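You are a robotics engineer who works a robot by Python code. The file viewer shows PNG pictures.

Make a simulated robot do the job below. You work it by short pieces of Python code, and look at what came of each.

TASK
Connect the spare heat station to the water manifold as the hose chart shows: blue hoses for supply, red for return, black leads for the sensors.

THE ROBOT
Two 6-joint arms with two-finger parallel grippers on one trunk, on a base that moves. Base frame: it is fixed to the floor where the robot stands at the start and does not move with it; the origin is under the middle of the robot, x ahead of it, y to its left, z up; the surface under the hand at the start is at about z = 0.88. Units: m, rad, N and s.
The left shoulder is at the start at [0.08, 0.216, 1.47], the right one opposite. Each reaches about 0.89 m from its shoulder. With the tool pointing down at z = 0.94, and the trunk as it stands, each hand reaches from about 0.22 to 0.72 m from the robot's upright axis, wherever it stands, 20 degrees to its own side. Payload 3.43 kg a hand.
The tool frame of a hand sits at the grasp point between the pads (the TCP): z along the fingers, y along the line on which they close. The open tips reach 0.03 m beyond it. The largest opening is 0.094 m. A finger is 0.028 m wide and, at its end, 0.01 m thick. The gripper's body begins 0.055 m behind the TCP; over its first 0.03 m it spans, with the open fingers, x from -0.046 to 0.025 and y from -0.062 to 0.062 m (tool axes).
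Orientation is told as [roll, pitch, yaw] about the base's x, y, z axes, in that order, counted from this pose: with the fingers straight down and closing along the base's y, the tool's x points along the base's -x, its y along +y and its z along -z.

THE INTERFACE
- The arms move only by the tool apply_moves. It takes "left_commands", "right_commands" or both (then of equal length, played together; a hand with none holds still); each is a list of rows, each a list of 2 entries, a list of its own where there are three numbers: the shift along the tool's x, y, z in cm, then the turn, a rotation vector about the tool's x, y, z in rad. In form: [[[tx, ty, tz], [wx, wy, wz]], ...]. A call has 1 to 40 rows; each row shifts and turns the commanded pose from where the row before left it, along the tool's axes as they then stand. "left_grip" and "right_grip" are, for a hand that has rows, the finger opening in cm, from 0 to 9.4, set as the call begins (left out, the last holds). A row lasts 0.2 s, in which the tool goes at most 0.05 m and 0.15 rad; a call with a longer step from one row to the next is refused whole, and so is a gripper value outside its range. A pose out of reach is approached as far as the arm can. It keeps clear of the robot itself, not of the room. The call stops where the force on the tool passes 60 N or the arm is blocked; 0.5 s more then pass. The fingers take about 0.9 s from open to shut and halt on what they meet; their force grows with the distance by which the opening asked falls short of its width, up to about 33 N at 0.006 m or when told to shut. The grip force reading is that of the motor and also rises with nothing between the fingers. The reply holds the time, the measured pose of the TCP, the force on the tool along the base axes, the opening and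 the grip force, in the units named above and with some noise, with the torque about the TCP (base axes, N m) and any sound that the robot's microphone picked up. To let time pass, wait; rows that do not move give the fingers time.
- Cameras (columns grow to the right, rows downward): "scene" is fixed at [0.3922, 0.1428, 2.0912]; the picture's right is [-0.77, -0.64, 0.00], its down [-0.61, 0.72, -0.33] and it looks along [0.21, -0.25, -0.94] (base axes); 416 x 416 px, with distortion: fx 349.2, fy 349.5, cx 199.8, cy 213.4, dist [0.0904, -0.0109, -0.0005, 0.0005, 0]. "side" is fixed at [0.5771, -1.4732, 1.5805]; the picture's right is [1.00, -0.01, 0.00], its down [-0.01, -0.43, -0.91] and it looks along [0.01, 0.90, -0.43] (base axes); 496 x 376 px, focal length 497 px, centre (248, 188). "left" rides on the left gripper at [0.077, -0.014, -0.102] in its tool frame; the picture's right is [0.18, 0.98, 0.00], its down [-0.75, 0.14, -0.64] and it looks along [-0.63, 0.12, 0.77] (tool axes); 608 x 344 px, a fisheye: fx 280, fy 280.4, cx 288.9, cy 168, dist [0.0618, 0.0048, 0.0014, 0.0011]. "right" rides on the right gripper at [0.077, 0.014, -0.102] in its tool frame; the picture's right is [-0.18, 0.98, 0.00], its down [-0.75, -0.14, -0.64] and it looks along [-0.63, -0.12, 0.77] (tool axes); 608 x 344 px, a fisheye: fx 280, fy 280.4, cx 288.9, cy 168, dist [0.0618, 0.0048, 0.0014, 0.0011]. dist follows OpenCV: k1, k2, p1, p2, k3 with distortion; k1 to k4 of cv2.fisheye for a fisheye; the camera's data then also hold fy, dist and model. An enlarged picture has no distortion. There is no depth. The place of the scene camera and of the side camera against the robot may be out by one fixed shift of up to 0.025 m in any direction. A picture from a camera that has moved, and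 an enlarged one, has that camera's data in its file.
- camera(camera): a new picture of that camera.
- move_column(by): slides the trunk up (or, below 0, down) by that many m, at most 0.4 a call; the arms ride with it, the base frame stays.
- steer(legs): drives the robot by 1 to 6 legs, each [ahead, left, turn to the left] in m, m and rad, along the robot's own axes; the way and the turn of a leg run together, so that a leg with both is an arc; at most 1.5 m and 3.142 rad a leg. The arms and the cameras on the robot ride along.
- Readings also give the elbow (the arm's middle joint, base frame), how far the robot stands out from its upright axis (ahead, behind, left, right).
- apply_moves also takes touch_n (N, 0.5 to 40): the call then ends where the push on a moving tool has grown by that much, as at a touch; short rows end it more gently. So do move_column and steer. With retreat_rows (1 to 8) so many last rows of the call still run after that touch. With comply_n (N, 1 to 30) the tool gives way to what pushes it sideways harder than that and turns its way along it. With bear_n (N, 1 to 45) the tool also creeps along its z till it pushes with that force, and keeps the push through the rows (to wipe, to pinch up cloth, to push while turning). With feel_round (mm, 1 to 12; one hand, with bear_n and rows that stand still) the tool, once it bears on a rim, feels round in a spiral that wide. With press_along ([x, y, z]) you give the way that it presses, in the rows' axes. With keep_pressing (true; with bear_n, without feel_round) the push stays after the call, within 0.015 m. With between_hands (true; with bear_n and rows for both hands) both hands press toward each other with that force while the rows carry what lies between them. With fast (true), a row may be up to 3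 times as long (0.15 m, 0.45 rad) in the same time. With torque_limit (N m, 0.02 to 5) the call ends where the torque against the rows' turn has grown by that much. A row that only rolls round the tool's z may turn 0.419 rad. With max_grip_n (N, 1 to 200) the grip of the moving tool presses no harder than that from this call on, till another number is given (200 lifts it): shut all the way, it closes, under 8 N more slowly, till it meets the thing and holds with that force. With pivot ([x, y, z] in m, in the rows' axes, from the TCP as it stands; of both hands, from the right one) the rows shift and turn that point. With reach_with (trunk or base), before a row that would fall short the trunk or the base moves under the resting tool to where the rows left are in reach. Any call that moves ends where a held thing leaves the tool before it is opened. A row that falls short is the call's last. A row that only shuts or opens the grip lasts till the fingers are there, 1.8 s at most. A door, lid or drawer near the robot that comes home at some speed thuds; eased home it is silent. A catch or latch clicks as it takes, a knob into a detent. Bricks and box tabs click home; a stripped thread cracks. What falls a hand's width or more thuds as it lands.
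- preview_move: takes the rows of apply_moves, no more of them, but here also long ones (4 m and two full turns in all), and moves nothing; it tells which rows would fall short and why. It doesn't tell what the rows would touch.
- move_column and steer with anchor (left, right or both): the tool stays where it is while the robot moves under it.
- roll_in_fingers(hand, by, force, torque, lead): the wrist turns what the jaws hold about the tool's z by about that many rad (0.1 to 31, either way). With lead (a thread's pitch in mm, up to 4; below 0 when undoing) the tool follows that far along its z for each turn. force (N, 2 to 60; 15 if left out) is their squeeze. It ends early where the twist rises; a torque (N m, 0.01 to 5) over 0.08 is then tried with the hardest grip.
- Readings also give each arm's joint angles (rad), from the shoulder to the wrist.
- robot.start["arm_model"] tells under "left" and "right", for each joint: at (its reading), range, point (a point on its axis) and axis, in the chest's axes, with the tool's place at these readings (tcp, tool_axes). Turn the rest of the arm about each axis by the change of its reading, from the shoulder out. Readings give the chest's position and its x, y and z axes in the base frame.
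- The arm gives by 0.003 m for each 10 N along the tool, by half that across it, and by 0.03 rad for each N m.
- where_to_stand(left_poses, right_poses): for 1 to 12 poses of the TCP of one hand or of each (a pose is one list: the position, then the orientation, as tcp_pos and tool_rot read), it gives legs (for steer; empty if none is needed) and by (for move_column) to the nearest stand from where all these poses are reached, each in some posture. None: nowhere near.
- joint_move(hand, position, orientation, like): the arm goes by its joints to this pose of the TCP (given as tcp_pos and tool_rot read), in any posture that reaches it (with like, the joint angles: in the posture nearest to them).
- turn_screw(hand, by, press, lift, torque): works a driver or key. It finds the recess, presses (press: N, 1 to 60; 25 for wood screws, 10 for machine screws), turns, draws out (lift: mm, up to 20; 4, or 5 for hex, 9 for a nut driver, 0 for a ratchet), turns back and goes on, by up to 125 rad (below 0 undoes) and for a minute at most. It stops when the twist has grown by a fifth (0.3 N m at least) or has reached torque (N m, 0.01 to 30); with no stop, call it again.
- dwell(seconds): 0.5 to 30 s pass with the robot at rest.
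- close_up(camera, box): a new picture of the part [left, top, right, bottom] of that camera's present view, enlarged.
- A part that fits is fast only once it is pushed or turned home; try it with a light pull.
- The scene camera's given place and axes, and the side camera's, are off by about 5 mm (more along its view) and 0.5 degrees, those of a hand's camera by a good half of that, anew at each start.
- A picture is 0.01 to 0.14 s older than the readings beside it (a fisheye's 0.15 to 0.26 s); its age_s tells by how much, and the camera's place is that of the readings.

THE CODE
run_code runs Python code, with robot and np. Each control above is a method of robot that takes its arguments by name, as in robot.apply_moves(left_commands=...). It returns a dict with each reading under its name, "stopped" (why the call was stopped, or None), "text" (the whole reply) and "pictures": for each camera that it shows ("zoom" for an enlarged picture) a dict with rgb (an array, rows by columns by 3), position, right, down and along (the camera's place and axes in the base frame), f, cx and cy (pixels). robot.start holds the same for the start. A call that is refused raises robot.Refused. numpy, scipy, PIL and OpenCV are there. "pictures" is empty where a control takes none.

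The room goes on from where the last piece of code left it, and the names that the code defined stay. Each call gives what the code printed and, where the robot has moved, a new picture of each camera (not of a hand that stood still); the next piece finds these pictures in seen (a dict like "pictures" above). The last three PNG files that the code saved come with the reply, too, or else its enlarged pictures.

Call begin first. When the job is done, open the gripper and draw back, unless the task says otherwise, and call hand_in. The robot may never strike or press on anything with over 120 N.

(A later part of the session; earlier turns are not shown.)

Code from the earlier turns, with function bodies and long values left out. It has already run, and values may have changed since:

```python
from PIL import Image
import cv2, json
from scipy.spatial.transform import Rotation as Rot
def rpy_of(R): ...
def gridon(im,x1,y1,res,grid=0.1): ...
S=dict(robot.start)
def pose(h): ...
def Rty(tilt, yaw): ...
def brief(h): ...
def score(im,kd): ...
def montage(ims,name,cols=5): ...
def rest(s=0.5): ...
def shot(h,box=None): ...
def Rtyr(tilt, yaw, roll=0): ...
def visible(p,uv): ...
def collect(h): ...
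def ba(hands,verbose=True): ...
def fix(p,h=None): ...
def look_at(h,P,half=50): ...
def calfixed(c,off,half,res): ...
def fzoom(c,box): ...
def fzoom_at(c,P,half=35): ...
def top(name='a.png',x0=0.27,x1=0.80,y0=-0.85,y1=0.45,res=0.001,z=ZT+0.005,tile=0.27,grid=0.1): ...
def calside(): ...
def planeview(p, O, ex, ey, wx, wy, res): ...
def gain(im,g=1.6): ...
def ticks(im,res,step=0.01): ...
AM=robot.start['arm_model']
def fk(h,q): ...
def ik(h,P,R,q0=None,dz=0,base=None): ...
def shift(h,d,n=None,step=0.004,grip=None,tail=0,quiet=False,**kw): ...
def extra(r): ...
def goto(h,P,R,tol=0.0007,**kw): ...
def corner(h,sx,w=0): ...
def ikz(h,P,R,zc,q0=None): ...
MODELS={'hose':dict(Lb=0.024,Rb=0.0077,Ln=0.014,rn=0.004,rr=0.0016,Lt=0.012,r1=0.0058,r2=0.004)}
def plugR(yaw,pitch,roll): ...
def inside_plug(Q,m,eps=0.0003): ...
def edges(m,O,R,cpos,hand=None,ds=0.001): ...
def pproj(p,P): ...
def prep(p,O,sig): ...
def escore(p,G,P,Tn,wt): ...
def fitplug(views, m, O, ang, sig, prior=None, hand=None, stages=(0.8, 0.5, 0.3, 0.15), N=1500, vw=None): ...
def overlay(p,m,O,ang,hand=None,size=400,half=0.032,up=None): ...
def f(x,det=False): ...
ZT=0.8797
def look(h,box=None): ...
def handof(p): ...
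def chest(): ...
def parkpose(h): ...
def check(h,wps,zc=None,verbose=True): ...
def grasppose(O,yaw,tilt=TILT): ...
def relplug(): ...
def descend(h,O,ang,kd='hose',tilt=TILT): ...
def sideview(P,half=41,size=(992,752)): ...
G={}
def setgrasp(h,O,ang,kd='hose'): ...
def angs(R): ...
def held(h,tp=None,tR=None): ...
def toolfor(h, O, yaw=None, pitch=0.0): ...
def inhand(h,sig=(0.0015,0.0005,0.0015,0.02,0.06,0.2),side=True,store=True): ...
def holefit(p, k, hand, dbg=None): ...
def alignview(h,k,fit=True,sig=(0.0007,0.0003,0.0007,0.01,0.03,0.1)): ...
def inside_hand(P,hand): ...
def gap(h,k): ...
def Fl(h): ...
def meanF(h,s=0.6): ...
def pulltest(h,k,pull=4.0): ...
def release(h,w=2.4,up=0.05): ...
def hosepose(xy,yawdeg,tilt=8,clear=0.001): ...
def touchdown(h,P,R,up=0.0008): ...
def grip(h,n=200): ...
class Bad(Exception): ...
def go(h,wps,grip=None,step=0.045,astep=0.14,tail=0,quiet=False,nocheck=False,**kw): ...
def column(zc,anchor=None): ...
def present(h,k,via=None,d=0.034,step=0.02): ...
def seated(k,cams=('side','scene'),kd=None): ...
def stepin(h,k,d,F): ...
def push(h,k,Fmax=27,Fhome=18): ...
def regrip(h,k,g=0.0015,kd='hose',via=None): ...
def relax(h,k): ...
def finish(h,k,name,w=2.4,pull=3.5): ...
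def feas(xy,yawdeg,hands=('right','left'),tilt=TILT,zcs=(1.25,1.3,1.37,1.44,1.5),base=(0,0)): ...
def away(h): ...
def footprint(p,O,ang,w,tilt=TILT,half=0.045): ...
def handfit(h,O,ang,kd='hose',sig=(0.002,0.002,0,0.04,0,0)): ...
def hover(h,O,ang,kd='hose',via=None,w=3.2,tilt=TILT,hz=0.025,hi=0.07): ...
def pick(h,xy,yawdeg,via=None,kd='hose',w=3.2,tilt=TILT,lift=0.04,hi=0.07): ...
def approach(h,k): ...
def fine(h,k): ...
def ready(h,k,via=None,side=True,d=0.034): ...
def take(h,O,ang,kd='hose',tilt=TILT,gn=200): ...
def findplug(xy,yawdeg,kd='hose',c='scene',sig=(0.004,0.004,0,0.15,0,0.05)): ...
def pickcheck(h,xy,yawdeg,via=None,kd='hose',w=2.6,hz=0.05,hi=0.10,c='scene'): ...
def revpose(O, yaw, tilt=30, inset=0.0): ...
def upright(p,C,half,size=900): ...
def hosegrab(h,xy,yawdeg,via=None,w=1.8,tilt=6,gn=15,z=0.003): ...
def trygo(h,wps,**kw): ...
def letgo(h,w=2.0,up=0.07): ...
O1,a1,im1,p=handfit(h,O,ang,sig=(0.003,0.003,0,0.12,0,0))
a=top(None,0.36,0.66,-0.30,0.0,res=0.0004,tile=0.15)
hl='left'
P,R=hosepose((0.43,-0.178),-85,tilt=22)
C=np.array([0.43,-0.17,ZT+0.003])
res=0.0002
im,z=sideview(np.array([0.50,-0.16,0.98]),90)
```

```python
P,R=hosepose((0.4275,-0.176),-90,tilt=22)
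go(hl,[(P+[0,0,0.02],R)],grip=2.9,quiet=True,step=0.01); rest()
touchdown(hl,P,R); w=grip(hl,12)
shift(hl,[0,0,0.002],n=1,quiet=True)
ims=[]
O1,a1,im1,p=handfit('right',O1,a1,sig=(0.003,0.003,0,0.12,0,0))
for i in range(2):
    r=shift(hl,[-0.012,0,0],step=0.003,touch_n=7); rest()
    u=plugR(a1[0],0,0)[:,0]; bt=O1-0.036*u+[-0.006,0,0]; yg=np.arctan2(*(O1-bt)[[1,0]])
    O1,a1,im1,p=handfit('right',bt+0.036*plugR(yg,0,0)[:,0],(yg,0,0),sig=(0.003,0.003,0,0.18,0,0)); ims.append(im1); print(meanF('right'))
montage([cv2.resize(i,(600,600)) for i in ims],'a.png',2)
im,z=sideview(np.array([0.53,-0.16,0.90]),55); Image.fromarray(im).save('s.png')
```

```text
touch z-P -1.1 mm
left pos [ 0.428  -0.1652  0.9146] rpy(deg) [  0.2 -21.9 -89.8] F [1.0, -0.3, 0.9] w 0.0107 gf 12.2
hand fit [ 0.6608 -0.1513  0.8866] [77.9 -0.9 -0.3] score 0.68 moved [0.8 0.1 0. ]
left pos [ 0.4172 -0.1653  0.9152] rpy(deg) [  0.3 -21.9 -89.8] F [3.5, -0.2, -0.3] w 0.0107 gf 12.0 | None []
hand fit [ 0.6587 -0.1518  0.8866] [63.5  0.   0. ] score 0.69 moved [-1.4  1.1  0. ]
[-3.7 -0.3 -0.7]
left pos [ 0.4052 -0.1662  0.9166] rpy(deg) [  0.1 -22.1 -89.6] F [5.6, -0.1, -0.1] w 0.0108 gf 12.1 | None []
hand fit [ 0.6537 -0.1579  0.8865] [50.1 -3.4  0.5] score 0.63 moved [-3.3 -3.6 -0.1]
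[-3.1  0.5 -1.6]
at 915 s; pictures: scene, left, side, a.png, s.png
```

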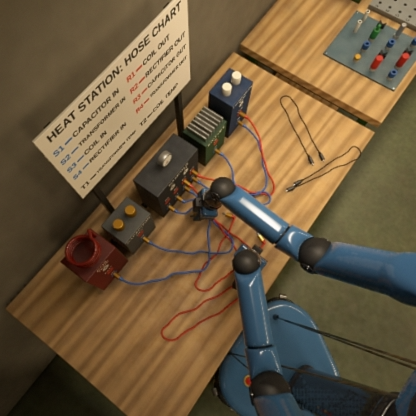

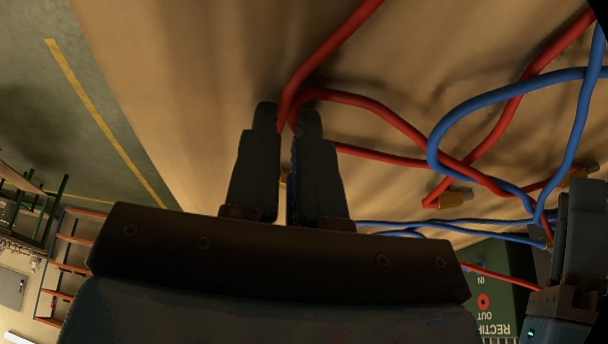

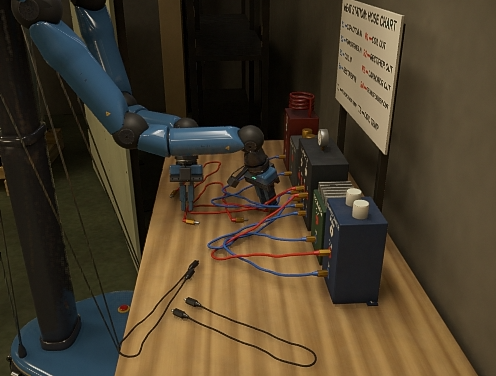

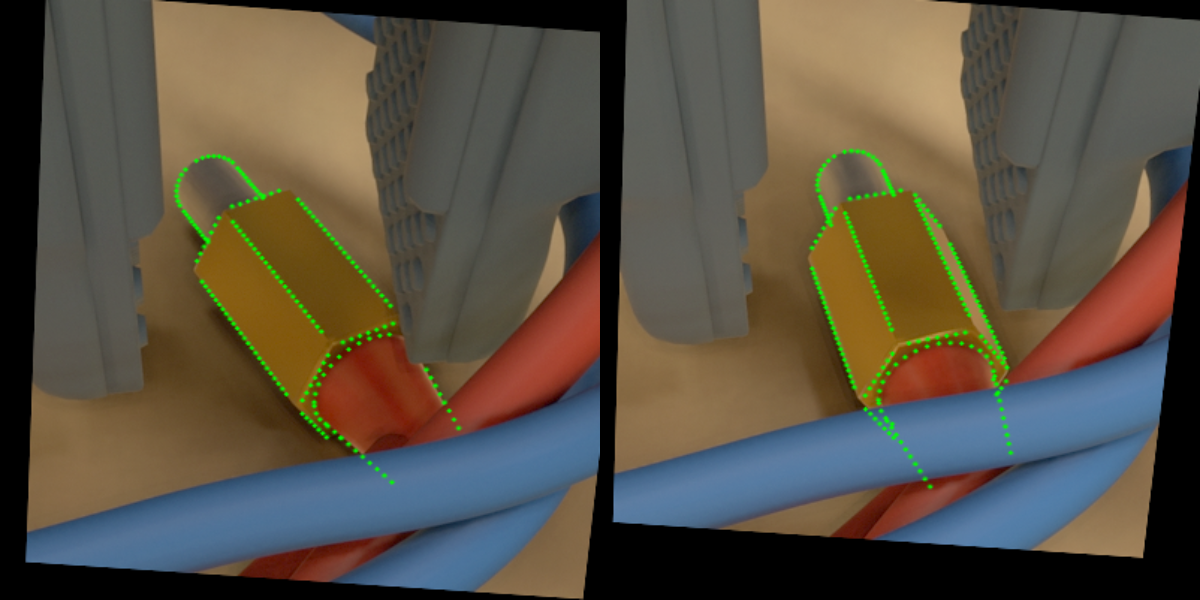

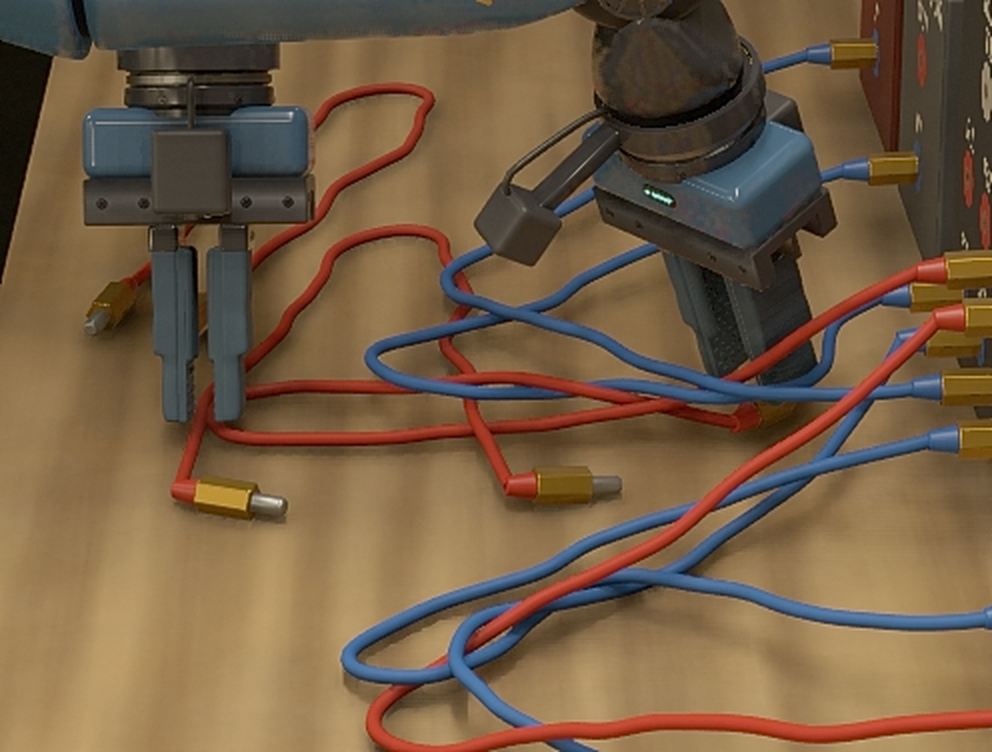

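```python
h='right'
O,ang=O1,(a1[0],0,0)
P,R=grasppose(O,np.radians(46),20.); u=plugR(np.radians(46),0,0)
print(P,pose(h)[0])
trygo(h,[(P+[0,0,0.0165],R)],step=0.004,astep=0.05,touch_n=6); rest()
O1,a1,im1,p=handfit(h,O,ang,sig=(0.002,0.002,0,0.08,0,0))
tp,tR=pose(h)
uu=plugR(a1[0],0,0)[:,0]
for s in (0,0.012,0.024,0.036):
    X=O1-s*uu; print(s,(tR.T@(X-tp)*1000).round(1))
print(meanF(h),meanF('left'))
p=look_at(h,O,100)
montage([cv2.resize(i,(700,700)) for i in [im1,gain(p['rgb'][::-1,::-1],1.5)]],'a.png',2)
```

```text
[ 0.637  -0.1752  0.9134] [ 0.6387 -0.1685  0.9298]
right pos [ 0.6392 -0.1749  0.9306] rpy(deg) [ -0.1 -20.1  46. ] F [-3.9, 3.3, 0.3] w 0.0228 gf 0.0 | err mm [2.2 0.3 0.7]
hand fit [ 0.6535 -0.1604  0.886 ] [52.1 -6.5  0.3] score 0.63 moved [-0.2 -2.5 -0.5]
0 [-3.8 -0.2 48.8]
0.012 [ 7.4 -1.4 44.7]
0.024 [18.6 -2.7 40.6]
0.036 [29.8 -4.  36.5]
[-1.9  3.8 -0.9] [ 4.2 -0.1  1.1]
at 922 s; pictures: scene, right, side, a.png
```

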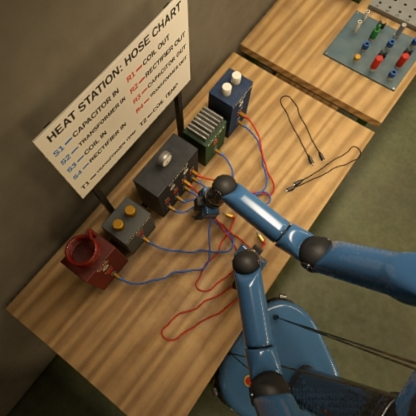

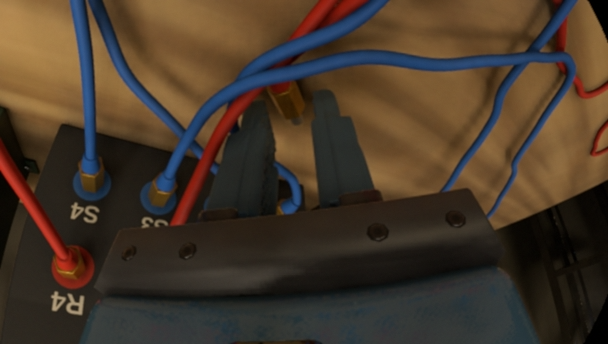

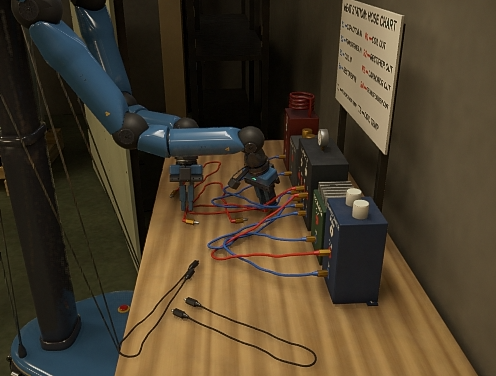

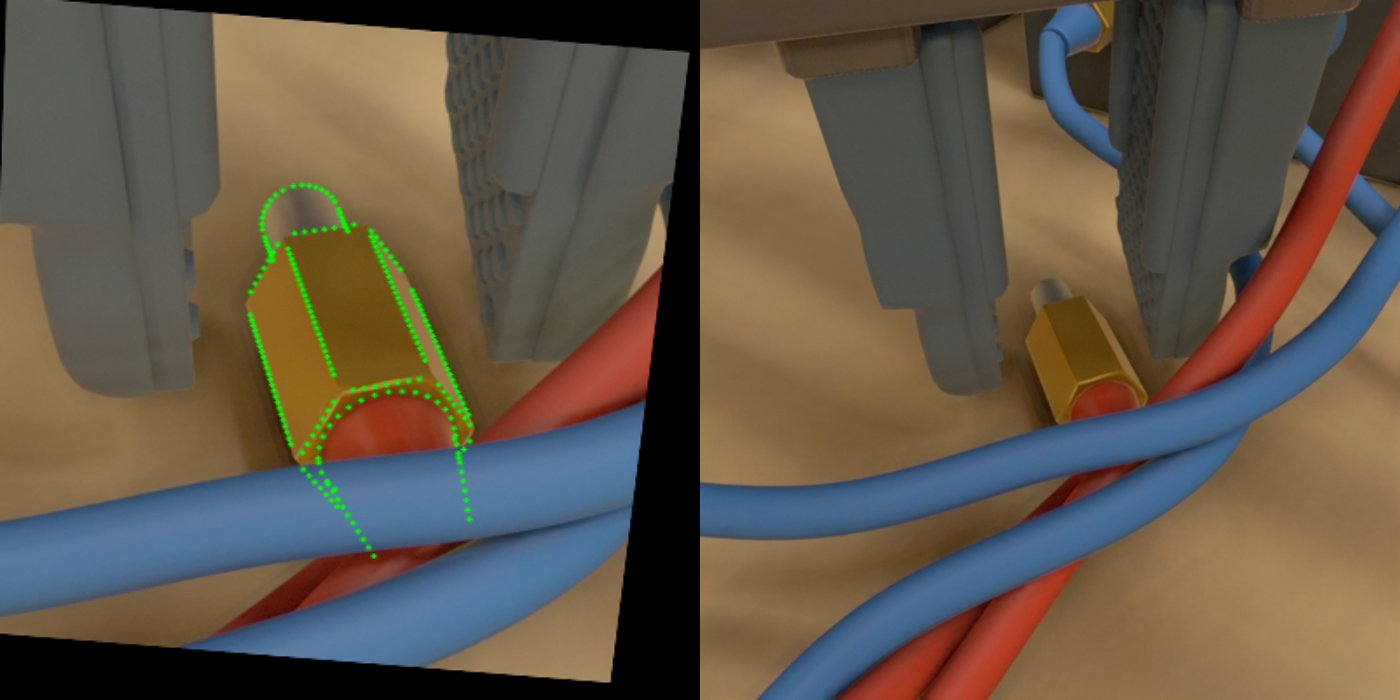

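```python
P,R=grasppose(O1,np.radians(46),20.); u=plugR(np.radians(46),0,0)
P=P-0.0015*u[:,1]
print(P,pose(h)[0])
trygo(h,[(P+[0,0,0.010],R),(P+[0,0,0.0015],R)],step=0.003,astep=0.05,touch_n=7); rest()
O2,a2,im1,p=handfit(h,O1,a1,sig=(0.002,0.002,0.0005,0.08,0.05,0))
tp,tR=pose(h)
uu=plugR(*a2)[:,0]
for s in (0,0.012,0.024,0.036):
    X=O2-s*uu; print(s,(tR.T@(X-tp)*1000).round(1))
print(meanF(h),meanF('left'))
p=look_at(h,O,100)
montage([cv2.resize(i,(700,700)) for i in [im1,gain(p['rgb'][::-1,::-1],1.5)]],'a.png',2)
```

```text
[ 0.6378 -0.1788  0.9134] [ 0.6393 -0.175   0.9306]
["stopped in row 6 (right hand): the force on the tool changed by as much as was asked; the commanded pose now lies on the row's line, as far along as the tool got"]
right pos [ 0.6391 -0.1729  0.9193] rpy(deg) [ -0.5 -20.5  46.9] F [-2.2, 3.4, 2.9] w 0.0229 gf 0.0
hand fit [ 0.649  -0.1627  0.8866] [57.4 -1.5  0.3] score 0.58 moved [-4.4 -2.3  0.6]
0 [-1.7 -0.  35.4]
0.012 [ 9.3 -2.2 31. ]
0.024 [20.2 -4.5 26.6]
0.036 [31.1 -6.7 22.2]
[-1.9  3.5  2.8] [ 3.3 -1.3  0.8]
at 932 s; pictures: scene, right, side, a.png
```

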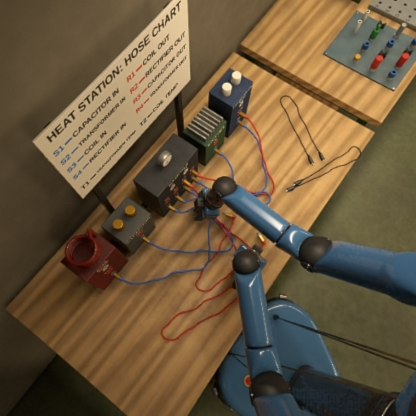

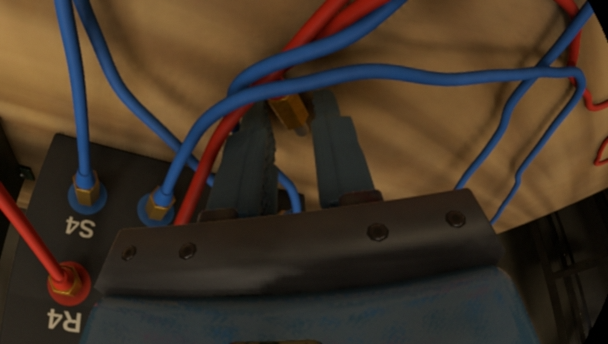

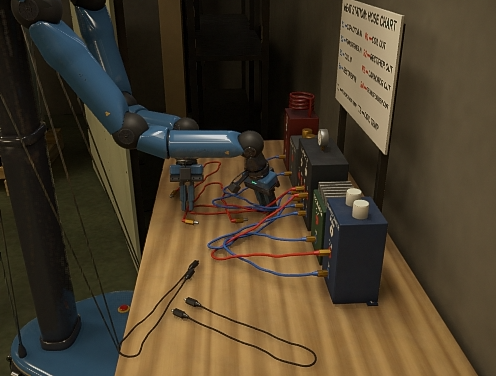

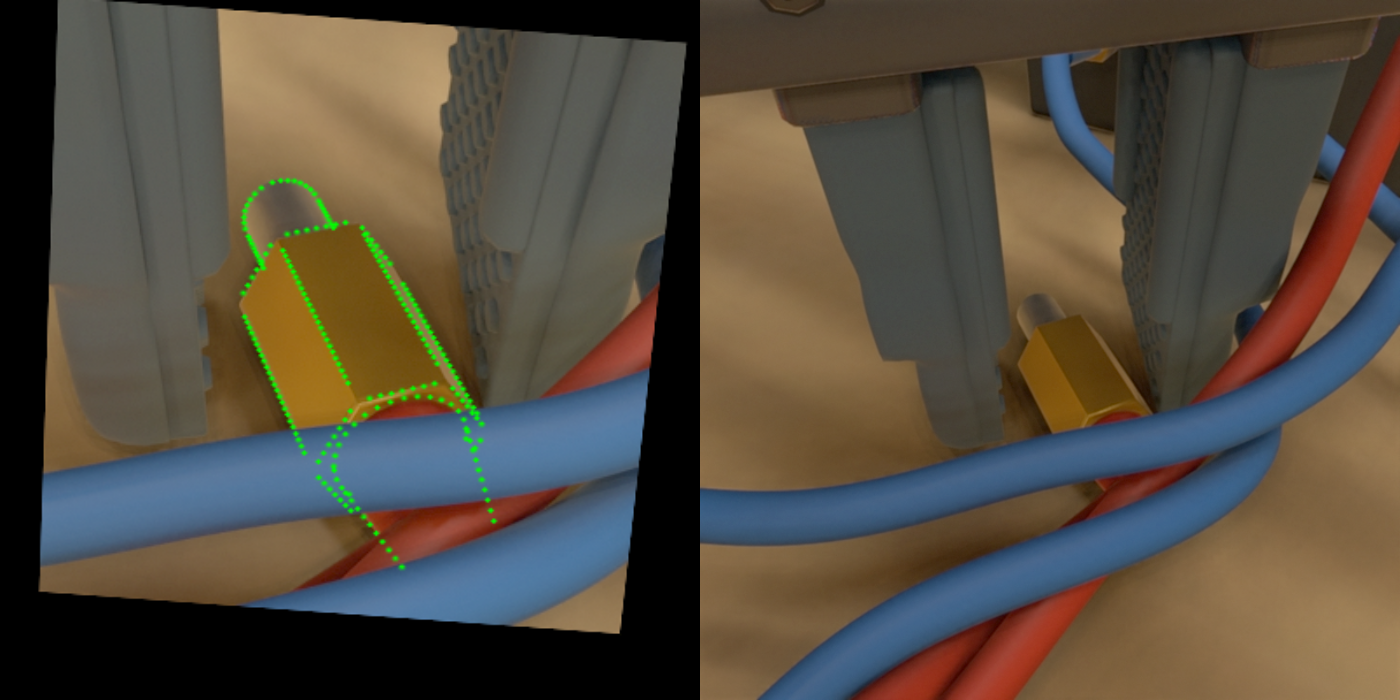

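```python
r=shift(h,[-0.001,-0.001,-0.005],step=0.001,touch_n=7); rest(); print(meanF(h))
w=grip(h,20)
r=shift('left',[0.008,0,0],step=0.003); rest(); print(meanF(h),meanF('left'))
tp,tR=pose(h)
Og=tp+tR@np.array([-0.002,0,0.032])
O2,a2,im1,p=handfit(h,Og,(rpy_of(tR)[2],0,0),sig=(0.002,0.002,0.001,0.04,0.06,0.2))
tp,tR=pose(h); print((tR.T@(O2-tp)*1000).round(1))
p=look_at(h,O,100)
montage([cv2.resize(i,(700,700)) for i in [im1,gain(p['rgb'][::-1,::-1],1.5)]],'a.png',2)
im,z=sideview(np.array([0.62,-0.16,0.91]),41); Image.fromarray(im).save('s.png')
```

```text
right pos [ 0.64   -0.1739  0.9149] rpy(deg) [ -0.7 -20.6  46.9] F [0.2, 5.0, 4.8] w 0.0232 gf 0.1 | None []
[0.3 5.2 4.5]
right pos [ 0.6415 -0.1746  0.9157] rpy(deg) [ -0.5 -20.7  47.2] F [1.5, 3.6, 4.8] w 0.0145 gf 20.2
left pos [ 0.4127 -0.1643  0.9159] rpy(deg) [  0.1 -22.2 -89.6] F [0.3, -0.9, -0.1] w 0.0107 gf 11.9 | None []
[1.2 3.5 4.2] [ 0.4 -0.2 -1.5]
hand fit [ 0.6503 -0.1637  0.8869] [47.7 -1.3  0.1] score 0.39 moved [-0.3  1.6  0.4]
[-3.1  1.3 32. ]
at 945 s; pictures: scene, right, left, side, a.png, s.png
```

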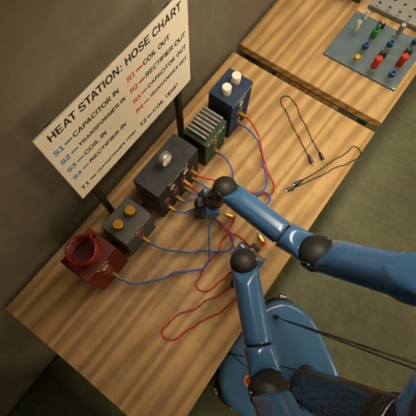

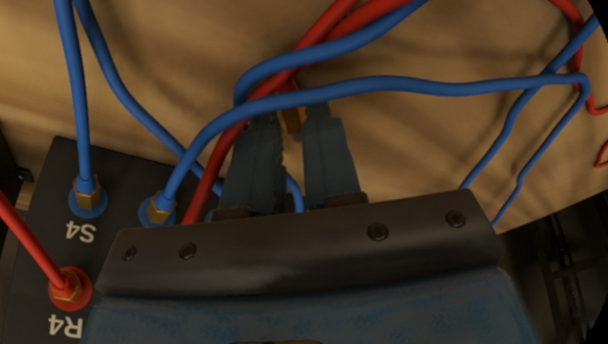

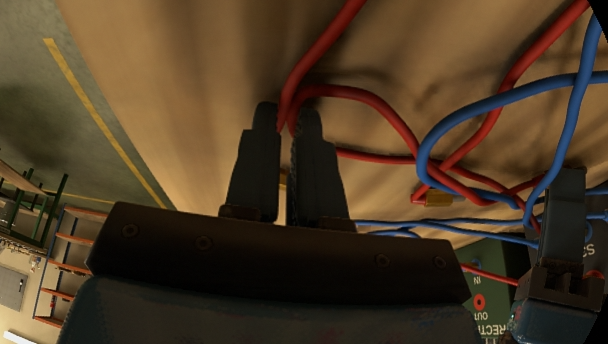

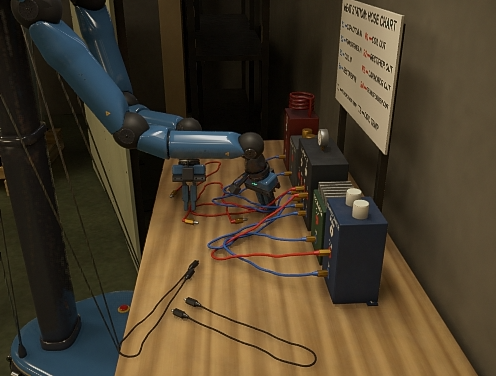

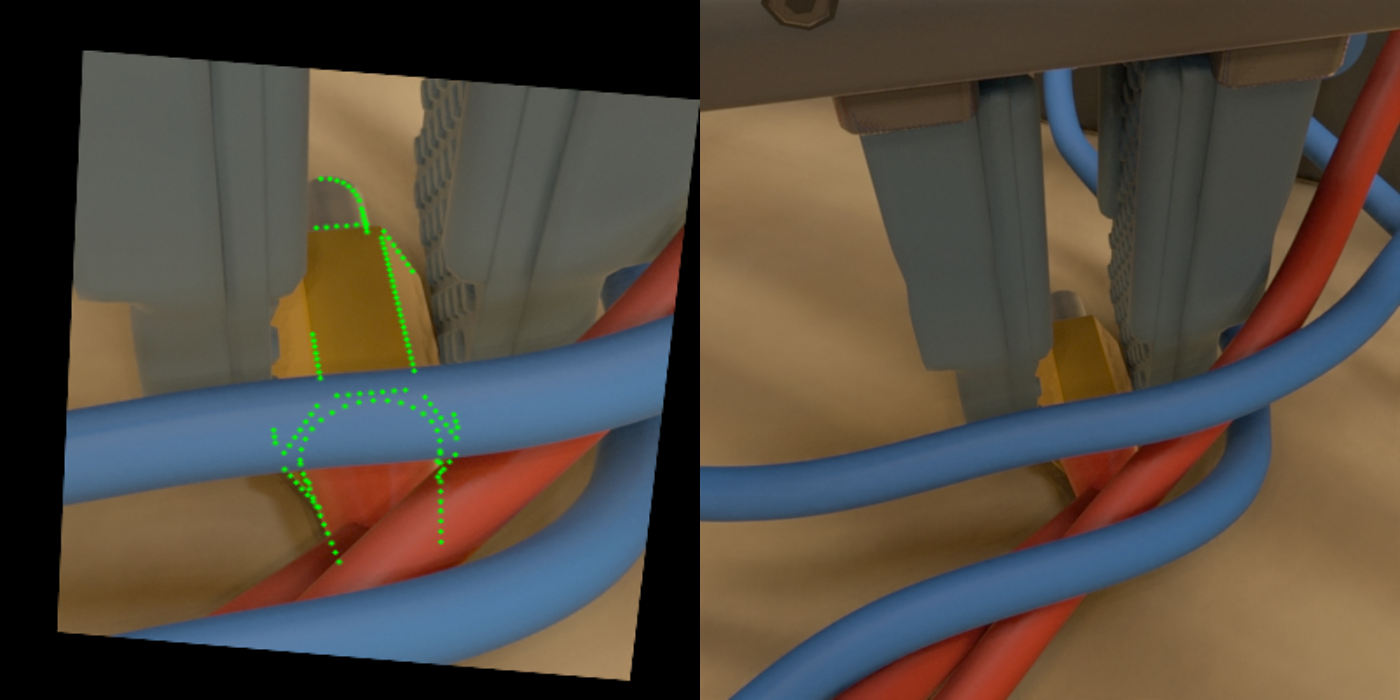

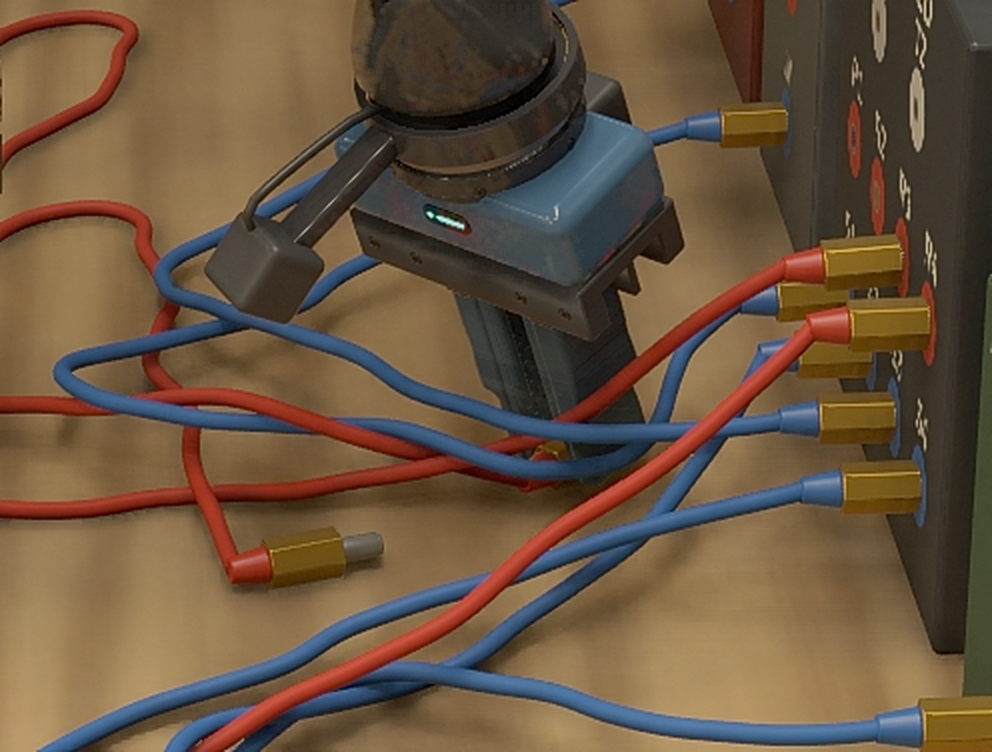

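```python
G[h]=dict(O=np.array([-0.0031,0,0.032]),R=Rty(20.5,0).T,kd='hose')
P,R=toolfor(h,np.array([0.655,-0.108,0.8866]),yaw=np.radians(27))
p0,R0=pose(h)
trygo(h,[(p0+[0,0.002,0.004],R0),(P+[0,0,0.004],R)],step=0.005,astep=0.05,touch_n=9); rest(); print(meanF(h),meanF('left'))
p=look_at(h,held(h)[0],100)
im,z=sideview(np.array([0.60,-0.14,0.91]),45); Image.fromarray(im).save('s.png')
zs=fzoom_at('scene',np.array([0.62,-0.13,0.9]),40)
montage([cv2.resize(i,(700,700)) for i in [gain(p['rgb'][::-1,::-1],1.5),gain(zs['rgb'],1.3)]],'a.png',2)
```

```text
["stopped in row 23 (right hand): the force on the tool changed by as much as was asked; the commanded pose now lies on the row's line, as far along as the tool got"]
right pos [ 0.6531 -0.1667  0.9161] rpy(deg) [-2.1 -0.2 -6. ] F [-0.5, 0.1, 0.3] w 0.0131 gf 18.2
[-0.6 -0.4 -0.1] [ 0.9  0.1 -0.8]
at 955 s; pictures: scene, right, side, s.png, a.png
```

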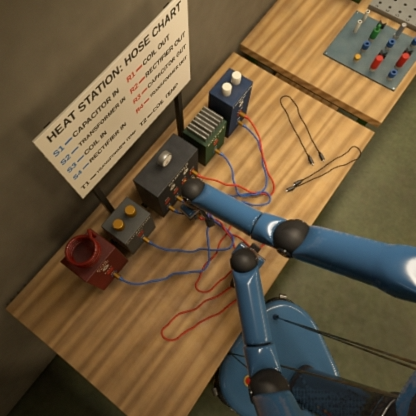

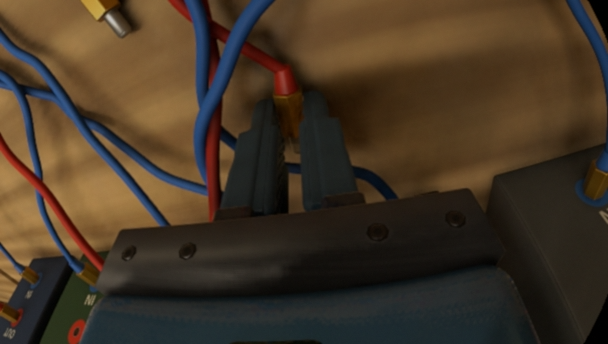

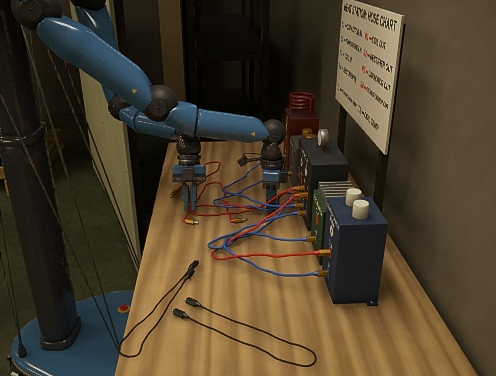

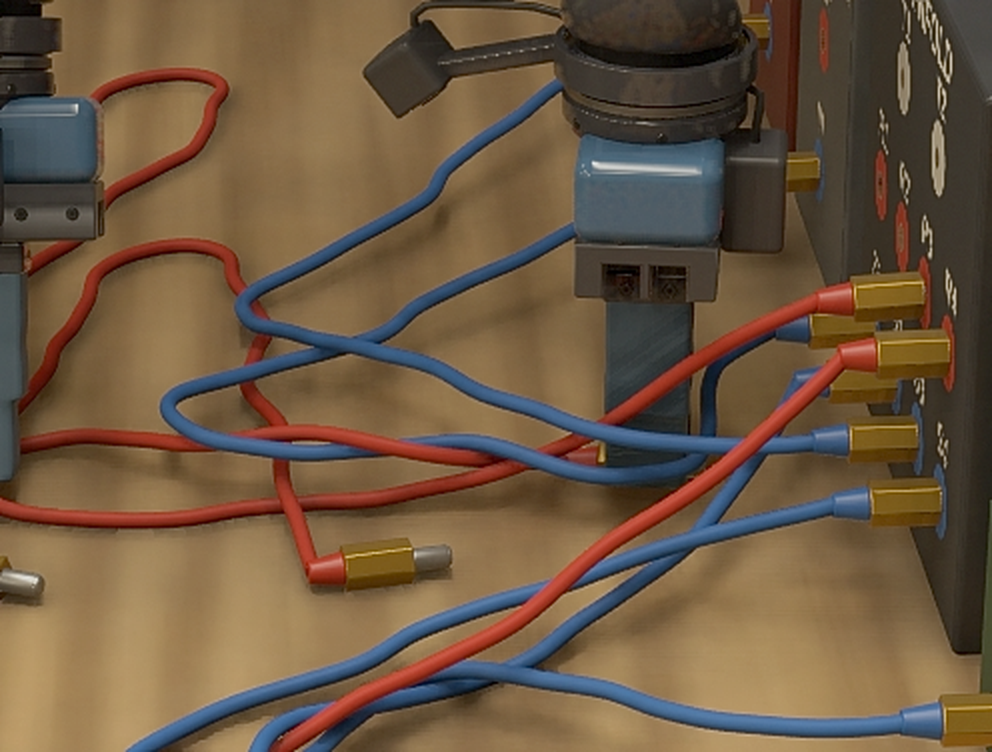

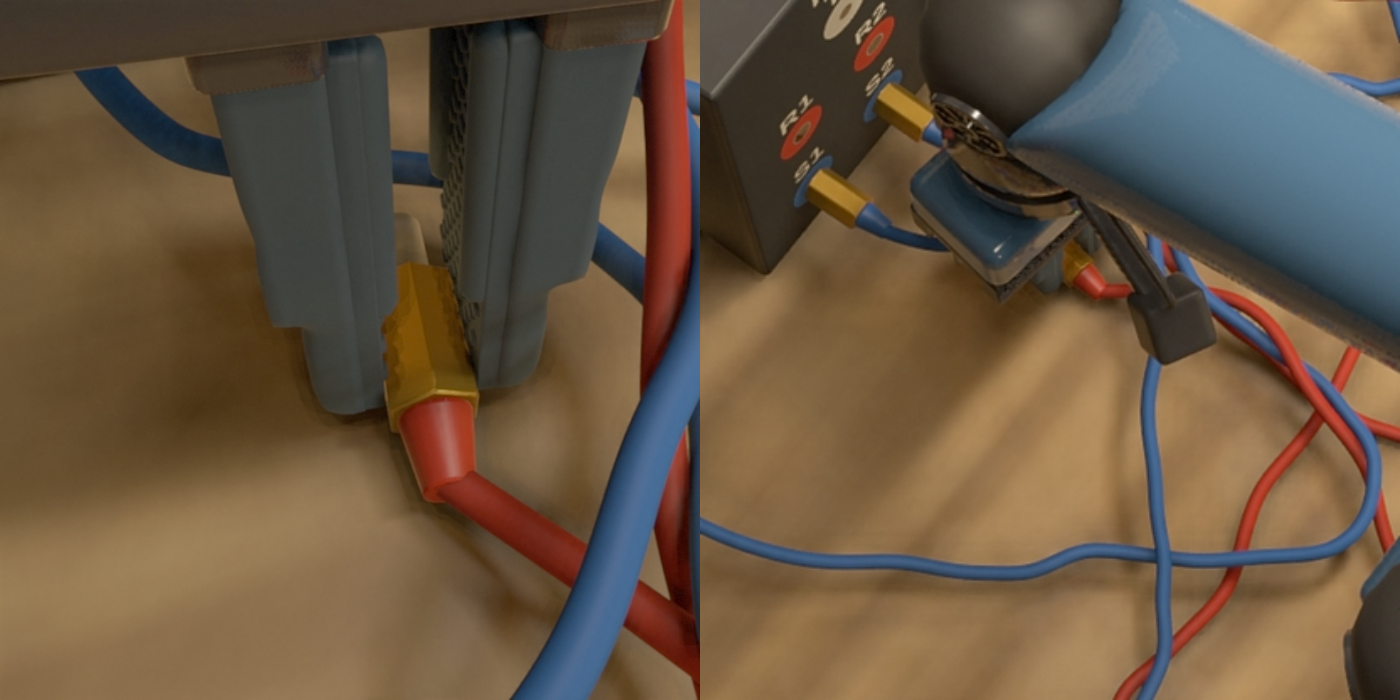

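```python
import types,dis
used={}
def gl(code):
    out={i.argval for i in dis.get_instructions(code) if i.opname=='LOAD_GLOBAL'}
    for c in code.co_consts:
        if isinstance(c,types.CodeType): out|=gl(c)
    return out
for n_,v_ in list(globals().items()):
    if isinstance(v_,types.FunctionType) and v_.__globals__ is globals():
        for g_ in gl(v_.__code__):
            if g_ in globals() and not callable(globals()[g_]) and not isinstance(globals()[g_],types.ModuleType): used.setdefault(g_,[]).append(n_)
for g_ in sorted(used): print(g_,used[g_])
```

```text
AM ['fk', 'ik', 'ikz', 'feas']
BACK ['grasppose']
CAL ['collect', 'ba']
DONE ['finish']
EX ['fix', 'calside']
FOBS ['f']
FULL ['fzoom_at', 'top', 'calside']
G ['setgrasp', 'held', 'toolfor', 'inhand', 'holefit', 'alignview', 'release', 'take', 'approach', 'push', 'regrip', 'ready', 'letgo']
KNOWN ['extra']
MODELS ['findplug', 'handfit', 'relplug', 'inhand', 'holefit', 'alignview', 'approach', 'push', 'seated', 'regrip']
NOM ['look', 'f']
N_ ['alignview', 'gap', 'Fl', 'pulltest', 'release', 'present', 'approach', 'push', 'finish', 'seated', 'stepin', 'regrip', 'relax', 'ready']
O ['relplug']
R0 ['R_of', 'rpy_of']
RH_W ['holefit']
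S ['upd', 'pose', 'brief', 'shot', 'ik', 'ikz', 'chest', 'check', 'descend', 'Fl', 'grip']
SIDEOBS ['calside']
SK ['calfixed', 'holefit', 'alignview', 'gap', 'present', 'finish', 'seated', 'regrip']
SK0 ['collect', 'ba']
T_ ['holefit', 'alignview', 'Fl', 'pulltest', 'stepin', 'relax', 'fine']
U_ ['holefit', 'pulltest', 'stepin', 'relax', 'fine']
YAW ['faxes', 'toolfor', 'alignview', 'seated', 'regrip']
ZG ['grasppose', 'hosepose', 'revpose']
ZT ['findplug', 'footprint', 'hosegrab']
a ['onface']
ang ['relplug']
groups ['collect', 'calfixed']
h ['relplug']
keys ['ba']
rng ['fitplug']
robot ['sceneortho', 'preview', 'go', 'zoom', 'cam', 'rest', 'collect', 'shift', 'column']
views ['f']
at 955 s; pictures: none, as the robot has not moved
```

```python
R0=np.diag([-1.,1.,-1.])
def R_of(rpy,_B=np.diag([-1.,1.,-1.])): return Rot.from_euler('xyz',rpy).as_matrix()@_B
def rpy_of(R,_B=np.diag([-1.,1.,-1.])): return Rot.from_matrix(R@_B.T).as_euler('xyz')
rest(); print(brief('right')); print(brief('left'))
tp,tR=pose(h); print(tR.round(3))
Og=tp+tR@np.array([-0.006,0,0.029])
p=look_at(h,Og-[0.012,0,0],60)
best=None
for pit in (0,-0.15):
  for ro in (0,np.pi/6):
    r=fitplug([p],MODELS['hose'],Og,(rpy_of(tR)[2],pit,ro),(0.003,0.001,0.001,0.03,0.08,0.15),hand=handof(p),stages=(1.0,0.6,0.3,0.15),N=2500)
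    print(r[0],np.degrees(r[1]).round(1),round(r[2],2),(tR.T@(r[0]-tp)*1000).round(1))
    if best is None or r[2]>best[2]: best=r
O2,a2,sc=best
montage([cv2.resize(overlay(p,MODELS['hose'],O2,a2,handof(p)),(700,700))],'a.png',1)
```

```text
right pos [ 0.6529 -0.1668  0.9158] rpy(deg) [-2.2 -0.3 -6. ] F [-1.3, 1.1, 0.2] w 0.0130 gf 18.5
left pos [ 0.4125 -0.1659  0.9158] rpy(deg) [  0.2 -22.2 -89.7] F [1.1, 0.8, 0.0] w 0.0107 gf 12.3
[[-0.994  0.105  0.001]
 [ 0.105  0.994 -0.038]
 [-0.005 -0.038 -0.999]]
[ 0.6587 -0.1688  0.8864] [-6.3  0.2 18.1] 0.6 [-5.9 -0.2 29.4]
[ 0.6588 -0.1687  0.8864] [-6.4  0.3 28.4] 0.71 [-5.9 -0.2 29.4]
[ 0.6577 -0.1685  0.888 ] [-6.4 -1.  18.7] 0.6 [-4.8 -0.1 27.9]
[ 0.6582 -0.1685  0.8873] [-6.4 -0.3 28.5] 0.71 [-5.3 -0.1 28.5]
at 957 s; pictures: scene, side, a.png
```

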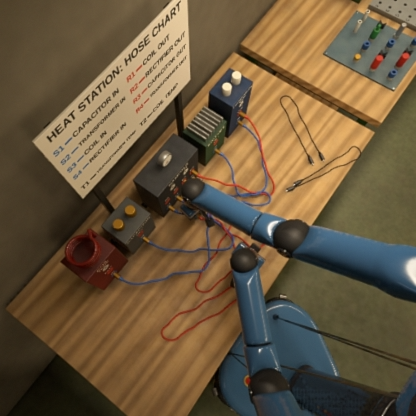

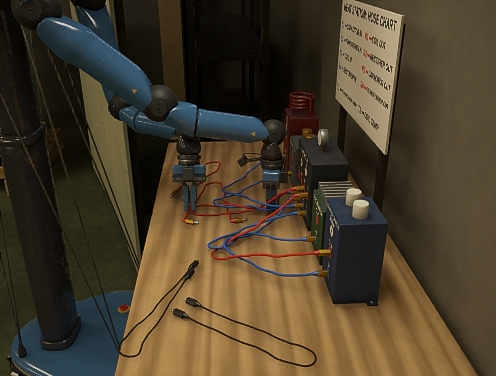

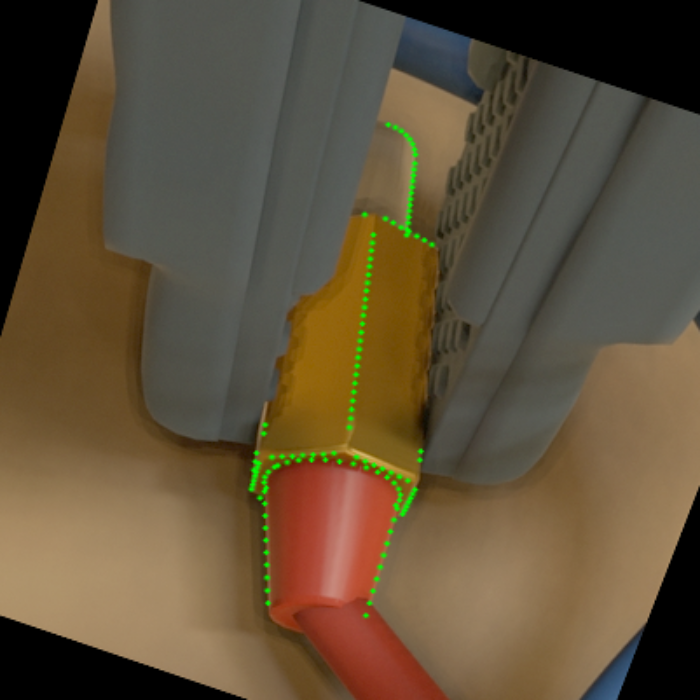

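```python
G[h]=dict(O=np.array([-0.0055,0,0.029]),R=Rty(0,0).T@Rot.from_euler('x',np.pi/6).as_matrix(),kd='hose')
P,R=toolfor(h,np.array([0.656,-0.110,0.8875]),yaw=np.radians(25))
print(P,np.degrees(rpy_of(R)))
pA,RA=pose(h)
assert abs(np.degrees(rpy_of(R))[2]-25)<1
trygo(h,[(pA+[0,0.002,0.002],RA),(P+[0,0,0.002],R)],step=0.005,astep=0.05,touch_n=7); rest(); print(meanF(h),meanF('left'))
p=look_at(h,held(h)[0],100)
im,z=sideview(np.array([0.60,-0.14,0.91]),45); Image.fromarray(im).save('s.png')
zs=fzoom_at('scene',np.array([0.62,-0.13,0.9]),40)
montage([cv2.resize(i,(700,700)) for i in [gain(p['rgb'][::-1,::-1],1.5),gain(zs['rgb'],1.3)]],'a.png',2)
```

```text
[ 0.651  -0.1123  0.9165] [ 0.  0. 25.]
right pos [ 0.6489 -0.113   0.9186] rpy(deg) [-0.2  0.5 25. ] F [-5.0, -5.1, -0.7] w 0.0131 gf 19.1 | err mm [-2.1 -0.7  0.1]
[-5.6 -4.8  0.2] [5.3 0.5 1.5]
at 965 s; pictures: scene, right, side, s.png, a.png
```

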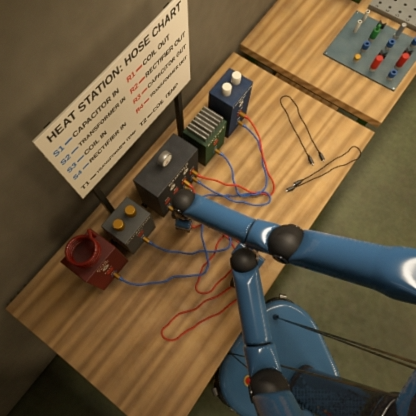

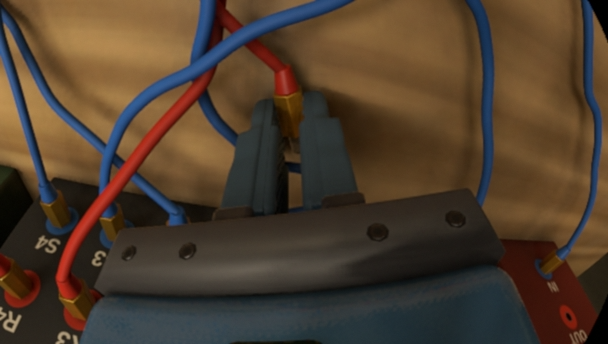

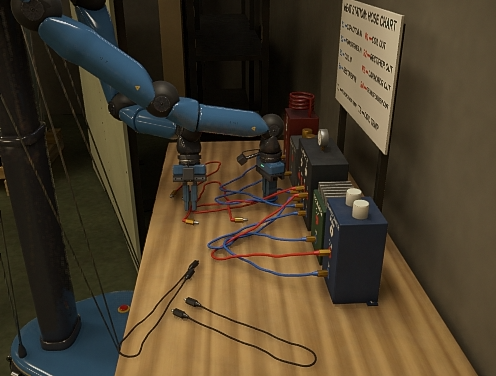

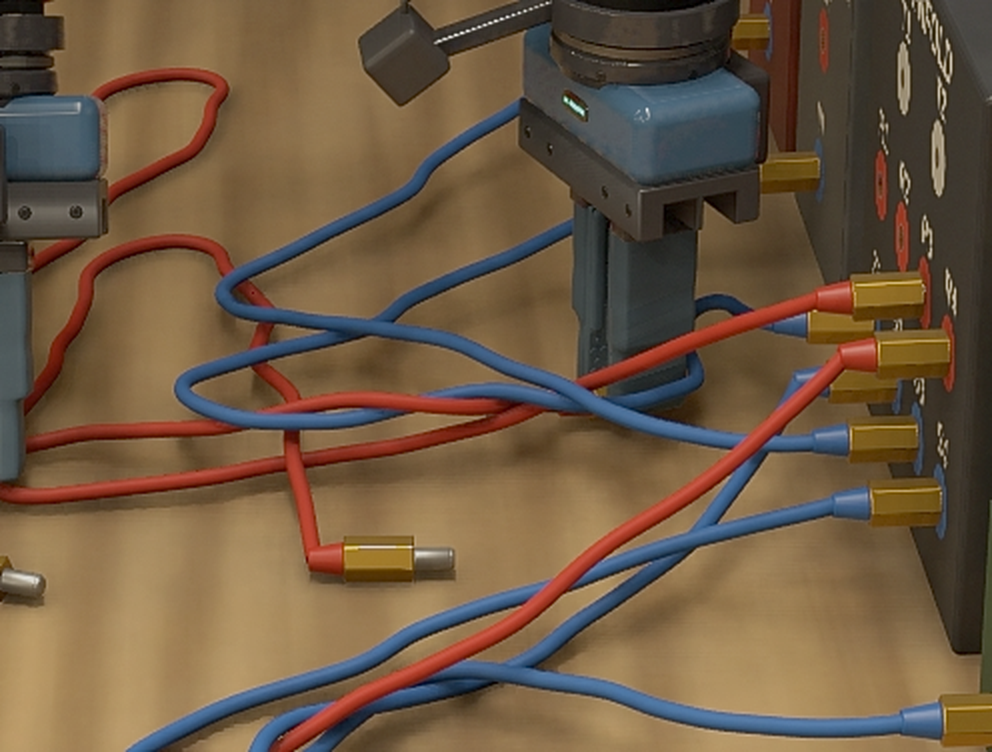

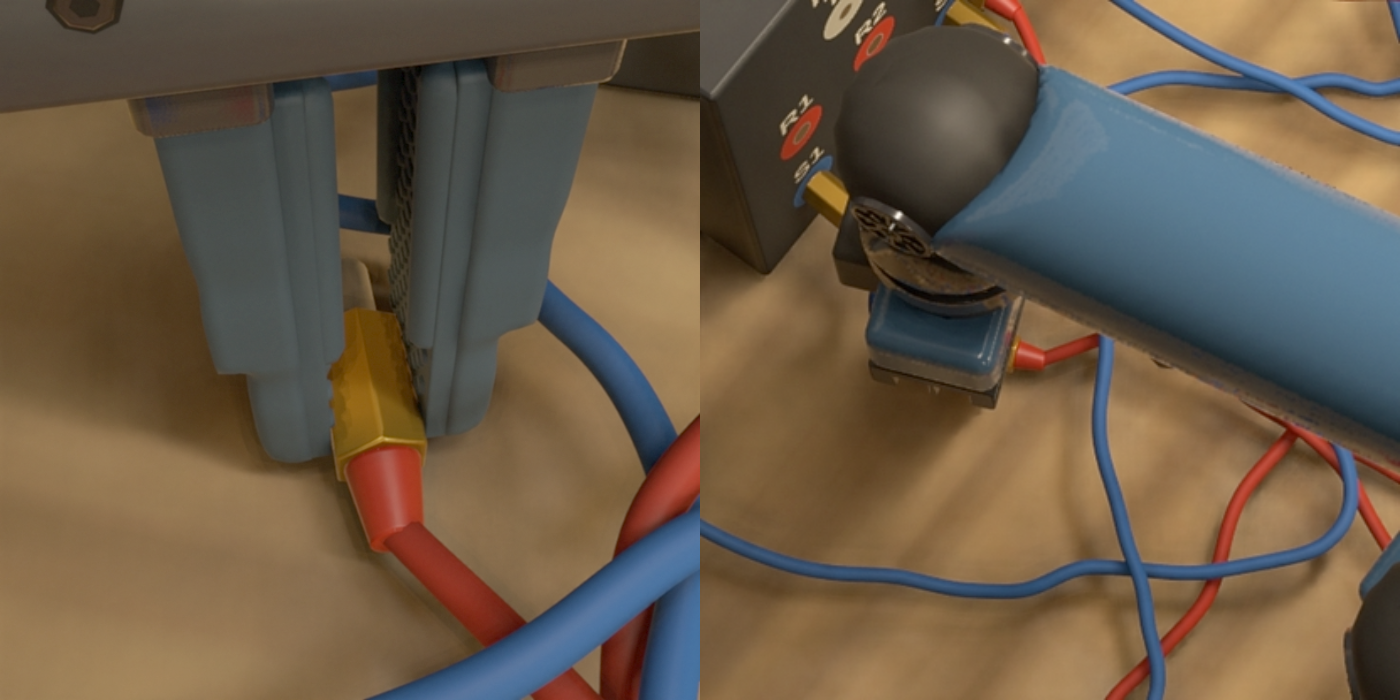

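```python
r=shift('left',[0.018,0,0],step=0.003,touch_n=8); rest(); print(meanF(h),meanF('left'))
letgo('left',w=2.6,up=0.08); rest(); print(meanF(h))
pL,RL=pose('left')
go('left',[(pL+[0,0.15,0.06],Rty(30,-75)),((0.47,0.25,1.15),Rty(48,-25)),parkpose('left')],quiet=True); rest()
p=look_at(h,held(h)[0],130)
im,z=sideview(np.array([0.57,-0.14,0.91]),50); Image.fromarray(im).save('s.png')
zs=fzoom_at('scene',np.array([0.57,-0.12,0.9]),50)
montage([cv2.resize(i,(800,800)) for i in [gain(p['rgb'][::-1,::-1],1.5),gain(zs['rgb'],1.3)]],'a.png',2)
```

```text
left pos [ 0.4309 -0.1659  0.9155] rpy(deg) [  0.1 -22.2 -89.6] F [-0.5, -0.5, -0.6] w 0.0106 gf 11.3 | None []
[-1.4 -1.8 -1. ] [-0.4 -0.2  0. ]
['left hand out of reach, approached as far as the arm can: row 1 (row 1: the arm would meet the other arm; short by 0.007 m and 0.0 rad)']
left pos [ 0.4319 -0.1663  0.9225] rpy(deg) [  0.2 -22.2 -89.6] F [0.2, -0.2, 0.5] w 0.0265 gf 0.2
Traceback (most recent call last):
  File "code104", line 2, in <module>
    letgo('left',w=2.6,up=0.08); rest(); print(meanF(h))
    ~~~~~^^^^^^^^^^^^^^^^^^^^^^
  File "code82", line 4, in letgo
    p,R=pose(h); go(h,[(p+[0,0,up],R)],quiet=True,step=0.015)
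                 ~~^^^^^^^^^^^^^^^^^^^^^^^^^^^^^^^^^^^^^^^^^^
  File "code32", line 17, in go
    if np.linalg.norm(q-p)>0.009 or ea>0.04: print(brief(h)); raise Bad('fell short')
                                                              ^^^^^^^^^^^^^^^^^^^^^^^
Bad: fell short
at 972 s; pictures: scene, left, side
```

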